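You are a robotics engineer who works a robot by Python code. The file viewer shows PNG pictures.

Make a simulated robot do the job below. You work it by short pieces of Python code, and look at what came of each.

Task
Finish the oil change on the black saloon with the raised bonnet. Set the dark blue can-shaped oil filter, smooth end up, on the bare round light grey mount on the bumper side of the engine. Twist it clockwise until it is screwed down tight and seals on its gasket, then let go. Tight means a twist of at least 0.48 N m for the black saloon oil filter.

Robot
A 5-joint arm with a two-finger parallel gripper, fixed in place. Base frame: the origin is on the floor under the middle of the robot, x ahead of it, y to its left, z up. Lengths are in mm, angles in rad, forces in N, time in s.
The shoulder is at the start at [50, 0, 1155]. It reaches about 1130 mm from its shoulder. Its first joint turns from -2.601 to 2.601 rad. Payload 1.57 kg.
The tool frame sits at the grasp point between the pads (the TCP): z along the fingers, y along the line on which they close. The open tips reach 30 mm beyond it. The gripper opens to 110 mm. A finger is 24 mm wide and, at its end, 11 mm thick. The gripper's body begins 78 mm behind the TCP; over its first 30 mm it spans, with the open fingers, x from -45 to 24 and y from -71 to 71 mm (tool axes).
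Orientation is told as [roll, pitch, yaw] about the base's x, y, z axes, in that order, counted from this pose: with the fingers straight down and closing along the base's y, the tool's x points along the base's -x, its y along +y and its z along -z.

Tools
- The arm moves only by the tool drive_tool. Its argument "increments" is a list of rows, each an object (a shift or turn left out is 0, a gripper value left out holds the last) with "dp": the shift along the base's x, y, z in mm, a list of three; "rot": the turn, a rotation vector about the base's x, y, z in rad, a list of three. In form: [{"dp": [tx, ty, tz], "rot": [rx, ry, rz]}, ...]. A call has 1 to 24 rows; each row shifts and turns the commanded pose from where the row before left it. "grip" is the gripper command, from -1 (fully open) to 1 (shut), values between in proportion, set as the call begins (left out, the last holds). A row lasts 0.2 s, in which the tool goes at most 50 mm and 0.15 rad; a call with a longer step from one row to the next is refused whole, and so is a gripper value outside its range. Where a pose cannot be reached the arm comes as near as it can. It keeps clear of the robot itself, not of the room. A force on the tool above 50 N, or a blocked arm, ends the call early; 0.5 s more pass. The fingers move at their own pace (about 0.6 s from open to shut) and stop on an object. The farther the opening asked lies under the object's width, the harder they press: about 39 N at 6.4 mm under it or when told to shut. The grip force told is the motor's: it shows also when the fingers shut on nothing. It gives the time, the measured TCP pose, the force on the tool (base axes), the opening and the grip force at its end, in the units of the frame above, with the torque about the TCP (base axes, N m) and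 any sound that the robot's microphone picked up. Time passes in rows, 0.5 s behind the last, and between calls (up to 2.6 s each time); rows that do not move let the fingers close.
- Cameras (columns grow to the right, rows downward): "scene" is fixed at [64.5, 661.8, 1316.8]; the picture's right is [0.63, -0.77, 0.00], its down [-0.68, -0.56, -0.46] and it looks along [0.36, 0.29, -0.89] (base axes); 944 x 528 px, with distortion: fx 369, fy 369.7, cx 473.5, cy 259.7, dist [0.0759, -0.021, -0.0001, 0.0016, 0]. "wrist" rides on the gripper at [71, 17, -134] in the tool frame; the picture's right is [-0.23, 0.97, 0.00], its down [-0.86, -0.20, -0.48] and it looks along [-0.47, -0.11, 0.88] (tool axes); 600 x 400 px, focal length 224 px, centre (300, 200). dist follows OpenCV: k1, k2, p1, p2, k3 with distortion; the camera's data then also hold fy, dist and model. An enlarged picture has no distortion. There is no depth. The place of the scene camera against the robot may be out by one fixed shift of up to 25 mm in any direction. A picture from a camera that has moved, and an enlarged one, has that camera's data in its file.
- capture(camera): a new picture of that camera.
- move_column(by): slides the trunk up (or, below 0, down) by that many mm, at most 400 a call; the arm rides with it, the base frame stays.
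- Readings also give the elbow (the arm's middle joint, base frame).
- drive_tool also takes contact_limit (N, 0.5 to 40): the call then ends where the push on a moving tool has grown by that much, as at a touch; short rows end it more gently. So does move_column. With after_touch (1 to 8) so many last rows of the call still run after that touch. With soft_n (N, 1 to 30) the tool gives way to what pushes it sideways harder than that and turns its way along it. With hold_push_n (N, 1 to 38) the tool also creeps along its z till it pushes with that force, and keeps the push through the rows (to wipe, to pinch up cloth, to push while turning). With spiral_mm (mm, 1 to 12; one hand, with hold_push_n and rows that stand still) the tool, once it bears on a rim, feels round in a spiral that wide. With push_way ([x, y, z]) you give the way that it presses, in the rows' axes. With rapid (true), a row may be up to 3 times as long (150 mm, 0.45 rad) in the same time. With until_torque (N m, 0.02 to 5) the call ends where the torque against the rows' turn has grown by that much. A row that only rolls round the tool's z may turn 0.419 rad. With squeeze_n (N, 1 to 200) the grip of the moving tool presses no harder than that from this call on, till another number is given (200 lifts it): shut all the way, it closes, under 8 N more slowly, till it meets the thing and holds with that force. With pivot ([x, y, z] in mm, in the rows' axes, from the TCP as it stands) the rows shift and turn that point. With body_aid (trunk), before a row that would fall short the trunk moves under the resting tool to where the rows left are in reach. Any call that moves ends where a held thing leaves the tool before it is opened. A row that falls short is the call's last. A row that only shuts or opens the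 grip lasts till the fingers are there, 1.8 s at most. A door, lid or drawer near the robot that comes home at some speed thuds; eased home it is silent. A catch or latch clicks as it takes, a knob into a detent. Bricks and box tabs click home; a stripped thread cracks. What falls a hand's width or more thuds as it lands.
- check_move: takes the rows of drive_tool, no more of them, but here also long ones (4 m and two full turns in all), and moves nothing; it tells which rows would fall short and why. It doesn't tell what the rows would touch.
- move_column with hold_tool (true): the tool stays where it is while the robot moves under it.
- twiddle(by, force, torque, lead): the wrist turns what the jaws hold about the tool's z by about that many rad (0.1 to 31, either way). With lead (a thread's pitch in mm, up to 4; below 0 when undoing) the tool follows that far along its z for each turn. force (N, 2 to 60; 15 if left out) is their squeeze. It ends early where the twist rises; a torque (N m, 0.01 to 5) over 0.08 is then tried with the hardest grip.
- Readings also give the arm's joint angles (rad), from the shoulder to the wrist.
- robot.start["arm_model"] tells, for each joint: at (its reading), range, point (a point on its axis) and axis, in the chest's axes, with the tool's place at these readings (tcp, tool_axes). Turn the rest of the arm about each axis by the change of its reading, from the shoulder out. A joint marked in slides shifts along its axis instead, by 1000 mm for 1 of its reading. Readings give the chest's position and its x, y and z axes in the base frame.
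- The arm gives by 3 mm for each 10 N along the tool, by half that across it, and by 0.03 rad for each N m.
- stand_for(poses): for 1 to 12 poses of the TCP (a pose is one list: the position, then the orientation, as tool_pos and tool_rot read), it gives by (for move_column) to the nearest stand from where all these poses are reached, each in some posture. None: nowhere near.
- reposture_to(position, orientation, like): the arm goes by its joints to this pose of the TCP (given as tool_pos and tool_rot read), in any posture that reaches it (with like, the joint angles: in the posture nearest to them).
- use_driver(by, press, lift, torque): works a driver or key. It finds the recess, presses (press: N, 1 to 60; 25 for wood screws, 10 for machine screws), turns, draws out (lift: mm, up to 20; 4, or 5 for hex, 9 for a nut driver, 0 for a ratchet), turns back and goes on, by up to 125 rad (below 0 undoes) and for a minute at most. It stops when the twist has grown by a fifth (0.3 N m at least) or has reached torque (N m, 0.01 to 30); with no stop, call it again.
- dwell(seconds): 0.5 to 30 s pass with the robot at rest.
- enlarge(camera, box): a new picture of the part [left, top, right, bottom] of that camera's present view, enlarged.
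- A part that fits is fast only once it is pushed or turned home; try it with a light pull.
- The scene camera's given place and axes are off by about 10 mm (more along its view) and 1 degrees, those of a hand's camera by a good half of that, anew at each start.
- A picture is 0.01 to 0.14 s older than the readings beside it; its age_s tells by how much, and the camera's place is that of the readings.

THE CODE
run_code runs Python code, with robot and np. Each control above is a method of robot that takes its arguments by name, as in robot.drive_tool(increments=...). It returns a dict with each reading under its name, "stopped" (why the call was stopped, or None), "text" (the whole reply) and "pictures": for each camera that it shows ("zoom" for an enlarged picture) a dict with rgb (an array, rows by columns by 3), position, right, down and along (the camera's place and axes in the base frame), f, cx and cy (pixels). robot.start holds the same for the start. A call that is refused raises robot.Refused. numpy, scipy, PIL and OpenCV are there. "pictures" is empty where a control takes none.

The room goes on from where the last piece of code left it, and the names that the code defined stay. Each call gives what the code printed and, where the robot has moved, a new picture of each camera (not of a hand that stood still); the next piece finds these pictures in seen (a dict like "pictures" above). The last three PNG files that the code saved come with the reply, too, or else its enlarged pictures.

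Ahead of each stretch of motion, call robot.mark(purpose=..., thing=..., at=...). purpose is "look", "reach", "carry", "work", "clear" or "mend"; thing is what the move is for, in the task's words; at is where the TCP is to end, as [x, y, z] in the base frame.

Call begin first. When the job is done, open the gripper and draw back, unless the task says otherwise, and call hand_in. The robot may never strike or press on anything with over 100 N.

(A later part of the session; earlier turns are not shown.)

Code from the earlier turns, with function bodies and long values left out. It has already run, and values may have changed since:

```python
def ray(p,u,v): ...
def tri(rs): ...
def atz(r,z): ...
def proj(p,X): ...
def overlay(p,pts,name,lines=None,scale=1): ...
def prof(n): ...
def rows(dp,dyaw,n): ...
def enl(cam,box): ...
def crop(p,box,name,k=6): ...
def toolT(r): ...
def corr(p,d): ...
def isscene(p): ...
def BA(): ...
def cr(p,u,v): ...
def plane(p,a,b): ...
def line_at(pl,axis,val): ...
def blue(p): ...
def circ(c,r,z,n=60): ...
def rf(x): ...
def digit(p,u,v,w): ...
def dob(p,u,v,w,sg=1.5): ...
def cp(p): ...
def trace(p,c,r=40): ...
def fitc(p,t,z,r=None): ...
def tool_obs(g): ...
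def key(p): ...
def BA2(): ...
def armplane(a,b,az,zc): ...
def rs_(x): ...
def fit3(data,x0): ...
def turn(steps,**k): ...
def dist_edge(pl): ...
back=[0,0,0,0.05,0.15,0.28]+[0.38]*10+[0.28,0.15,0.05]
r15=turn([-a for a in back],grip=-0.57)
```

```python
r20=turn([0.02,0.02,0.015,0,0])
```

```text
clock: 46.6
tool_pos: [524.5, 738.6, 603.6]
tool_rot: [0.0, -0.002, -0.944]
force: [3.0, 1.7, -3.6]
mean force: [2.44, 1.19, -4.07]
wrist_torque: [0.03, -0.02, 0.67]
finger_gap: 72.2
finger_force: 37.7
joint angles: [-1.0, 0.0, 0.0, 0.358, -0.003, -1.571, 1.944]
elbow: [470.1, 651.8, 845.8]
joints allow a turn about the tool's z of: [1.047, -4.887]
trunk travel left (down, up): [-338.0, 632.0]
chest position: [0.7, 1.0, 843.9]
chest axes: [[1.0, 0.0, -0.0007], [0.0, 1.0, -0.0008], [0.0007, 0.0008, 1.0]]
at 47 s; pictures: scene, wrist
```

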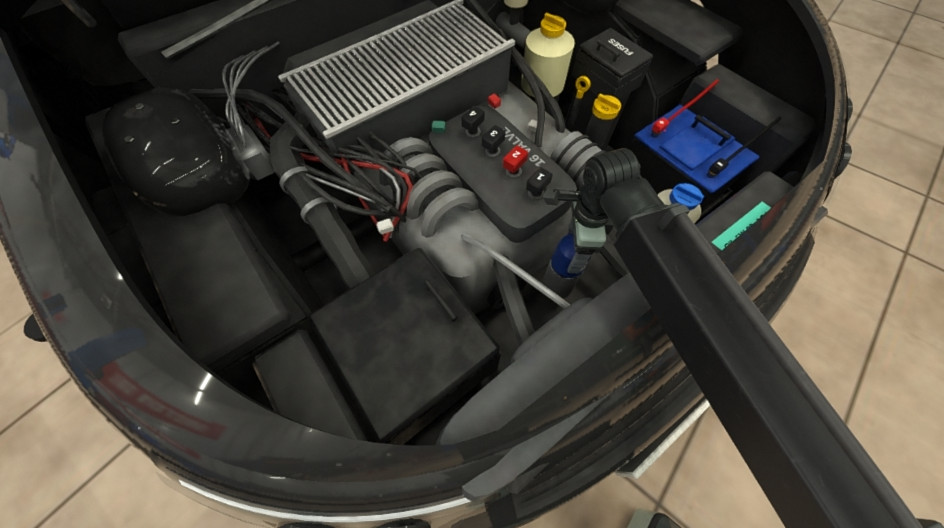

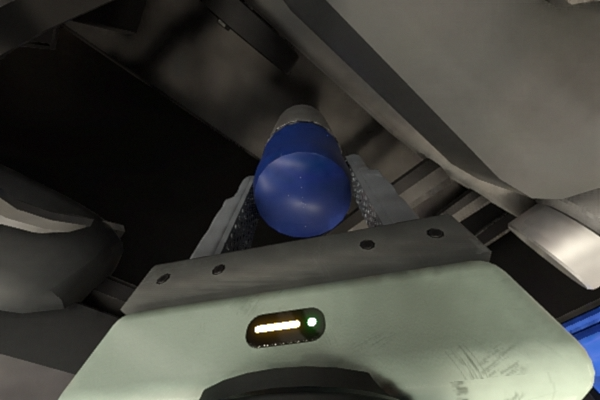

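```python
robot.mark(purpose='clear',thing='dark blue oil filter',at=[524.5,738.6,823])
r21=robot.drive_tool(increments=[{'dp':[0,0,0]}],grip=-1);print(r21['text'])
if r21['finger_gap']>100:
    r22=robot.move_column(by=220);print(r22['text'])
    Q1=enl('scene',[535,225,610,295])
    Q2=enl('wrist',[225,80,375,180])
```

```text
clock: 47.8
tool_pos: [525.6, 738.1, 605.9]
tool_rot: [0.0, -0.002, -0.944]
force: [0.2, 0.0, -0.4]
mean force: [0.42, -0.29, -6.05]
wrist_torque: [0.0, 0.02, -0.02]
finger_gap: 109.9
finger_force: 0.1
joint angles: [-1.0, 0.0, 0.0, 0.358, -0.003, -1.573, 1.944]
elbow: [469.7, 654.6, 840.9]
joints allow a turn about the tool's z of: [1.047, -4.887]
trunk travel left (down, up): [-338.0, 632.0]
chest position: [1.1, 0.3, 843.5]
chest axes: [[1.0, 0.0, 0.0], [0.0, 1.0, 0.0], [0.0, 0.0, 1.0]]
clock: 50.9
tool_pos: [526.2, 738.4, 824.4]
tool_rot: [0.0, -0.004, -0.944]
force: [-0.7, 0.0, 0.6]
wrist_torque: [-0.02, 0.0, 0.01]
finger_gap: 109.9
finger_force: 0.1
joint angles: [-1.0, 0.0, 0.0, 0.36, -0.003, -1.573, 1.944]
elbow: [471.2, 654.3, 1064.4]
trunk travel left (down, up): [-558.0, 412.0]
chest position: [0.4, -1.1, 1063.1]
chest axes: [[1.0, 0.0, 0.0], [0.0, 1.0, -0.0001], [0.0, 0.0001, 1.0]]
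at 51 s; pictures: scene, wrist, 104_zoom.png, 105_zoom.png
```

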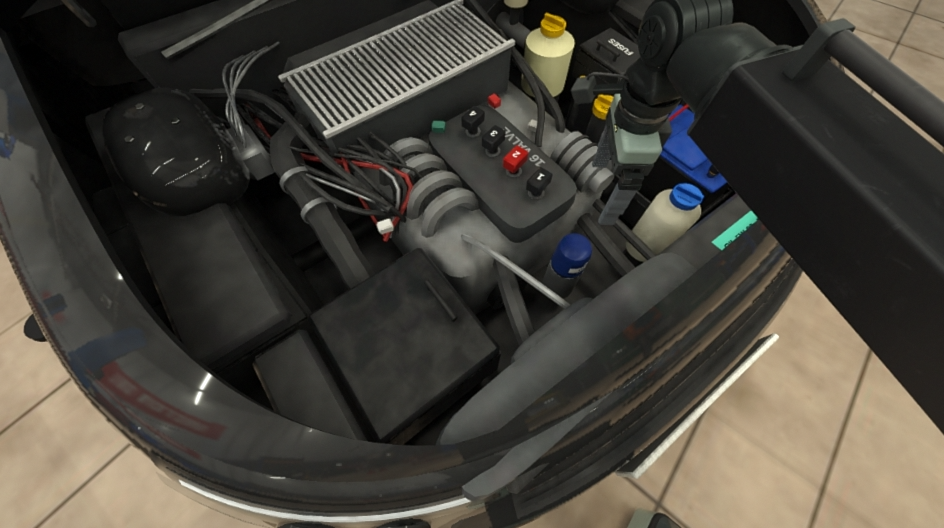

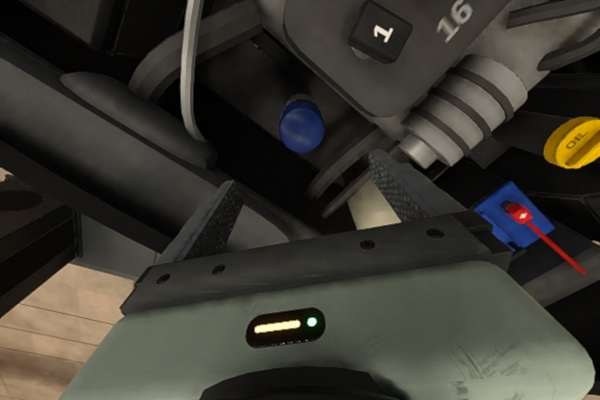

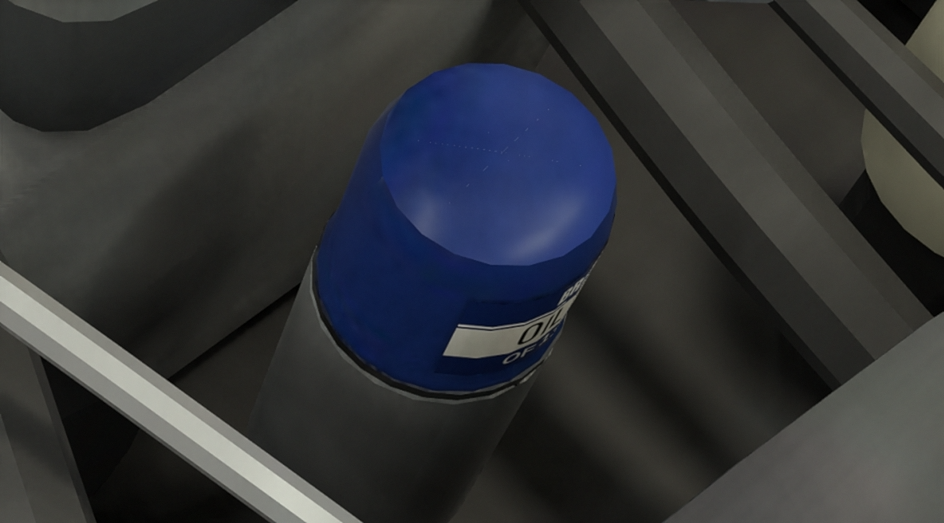

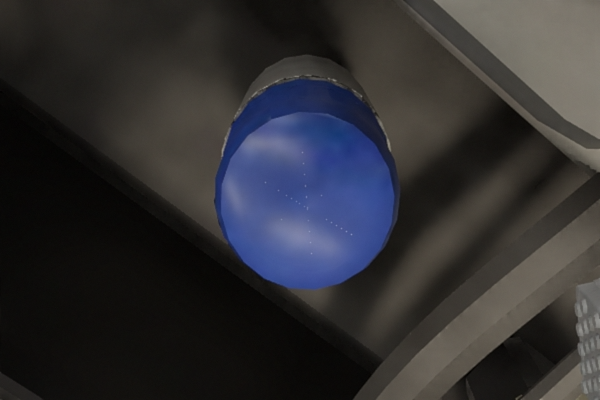

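Request:
hand_in()

```text
Handed in.
```

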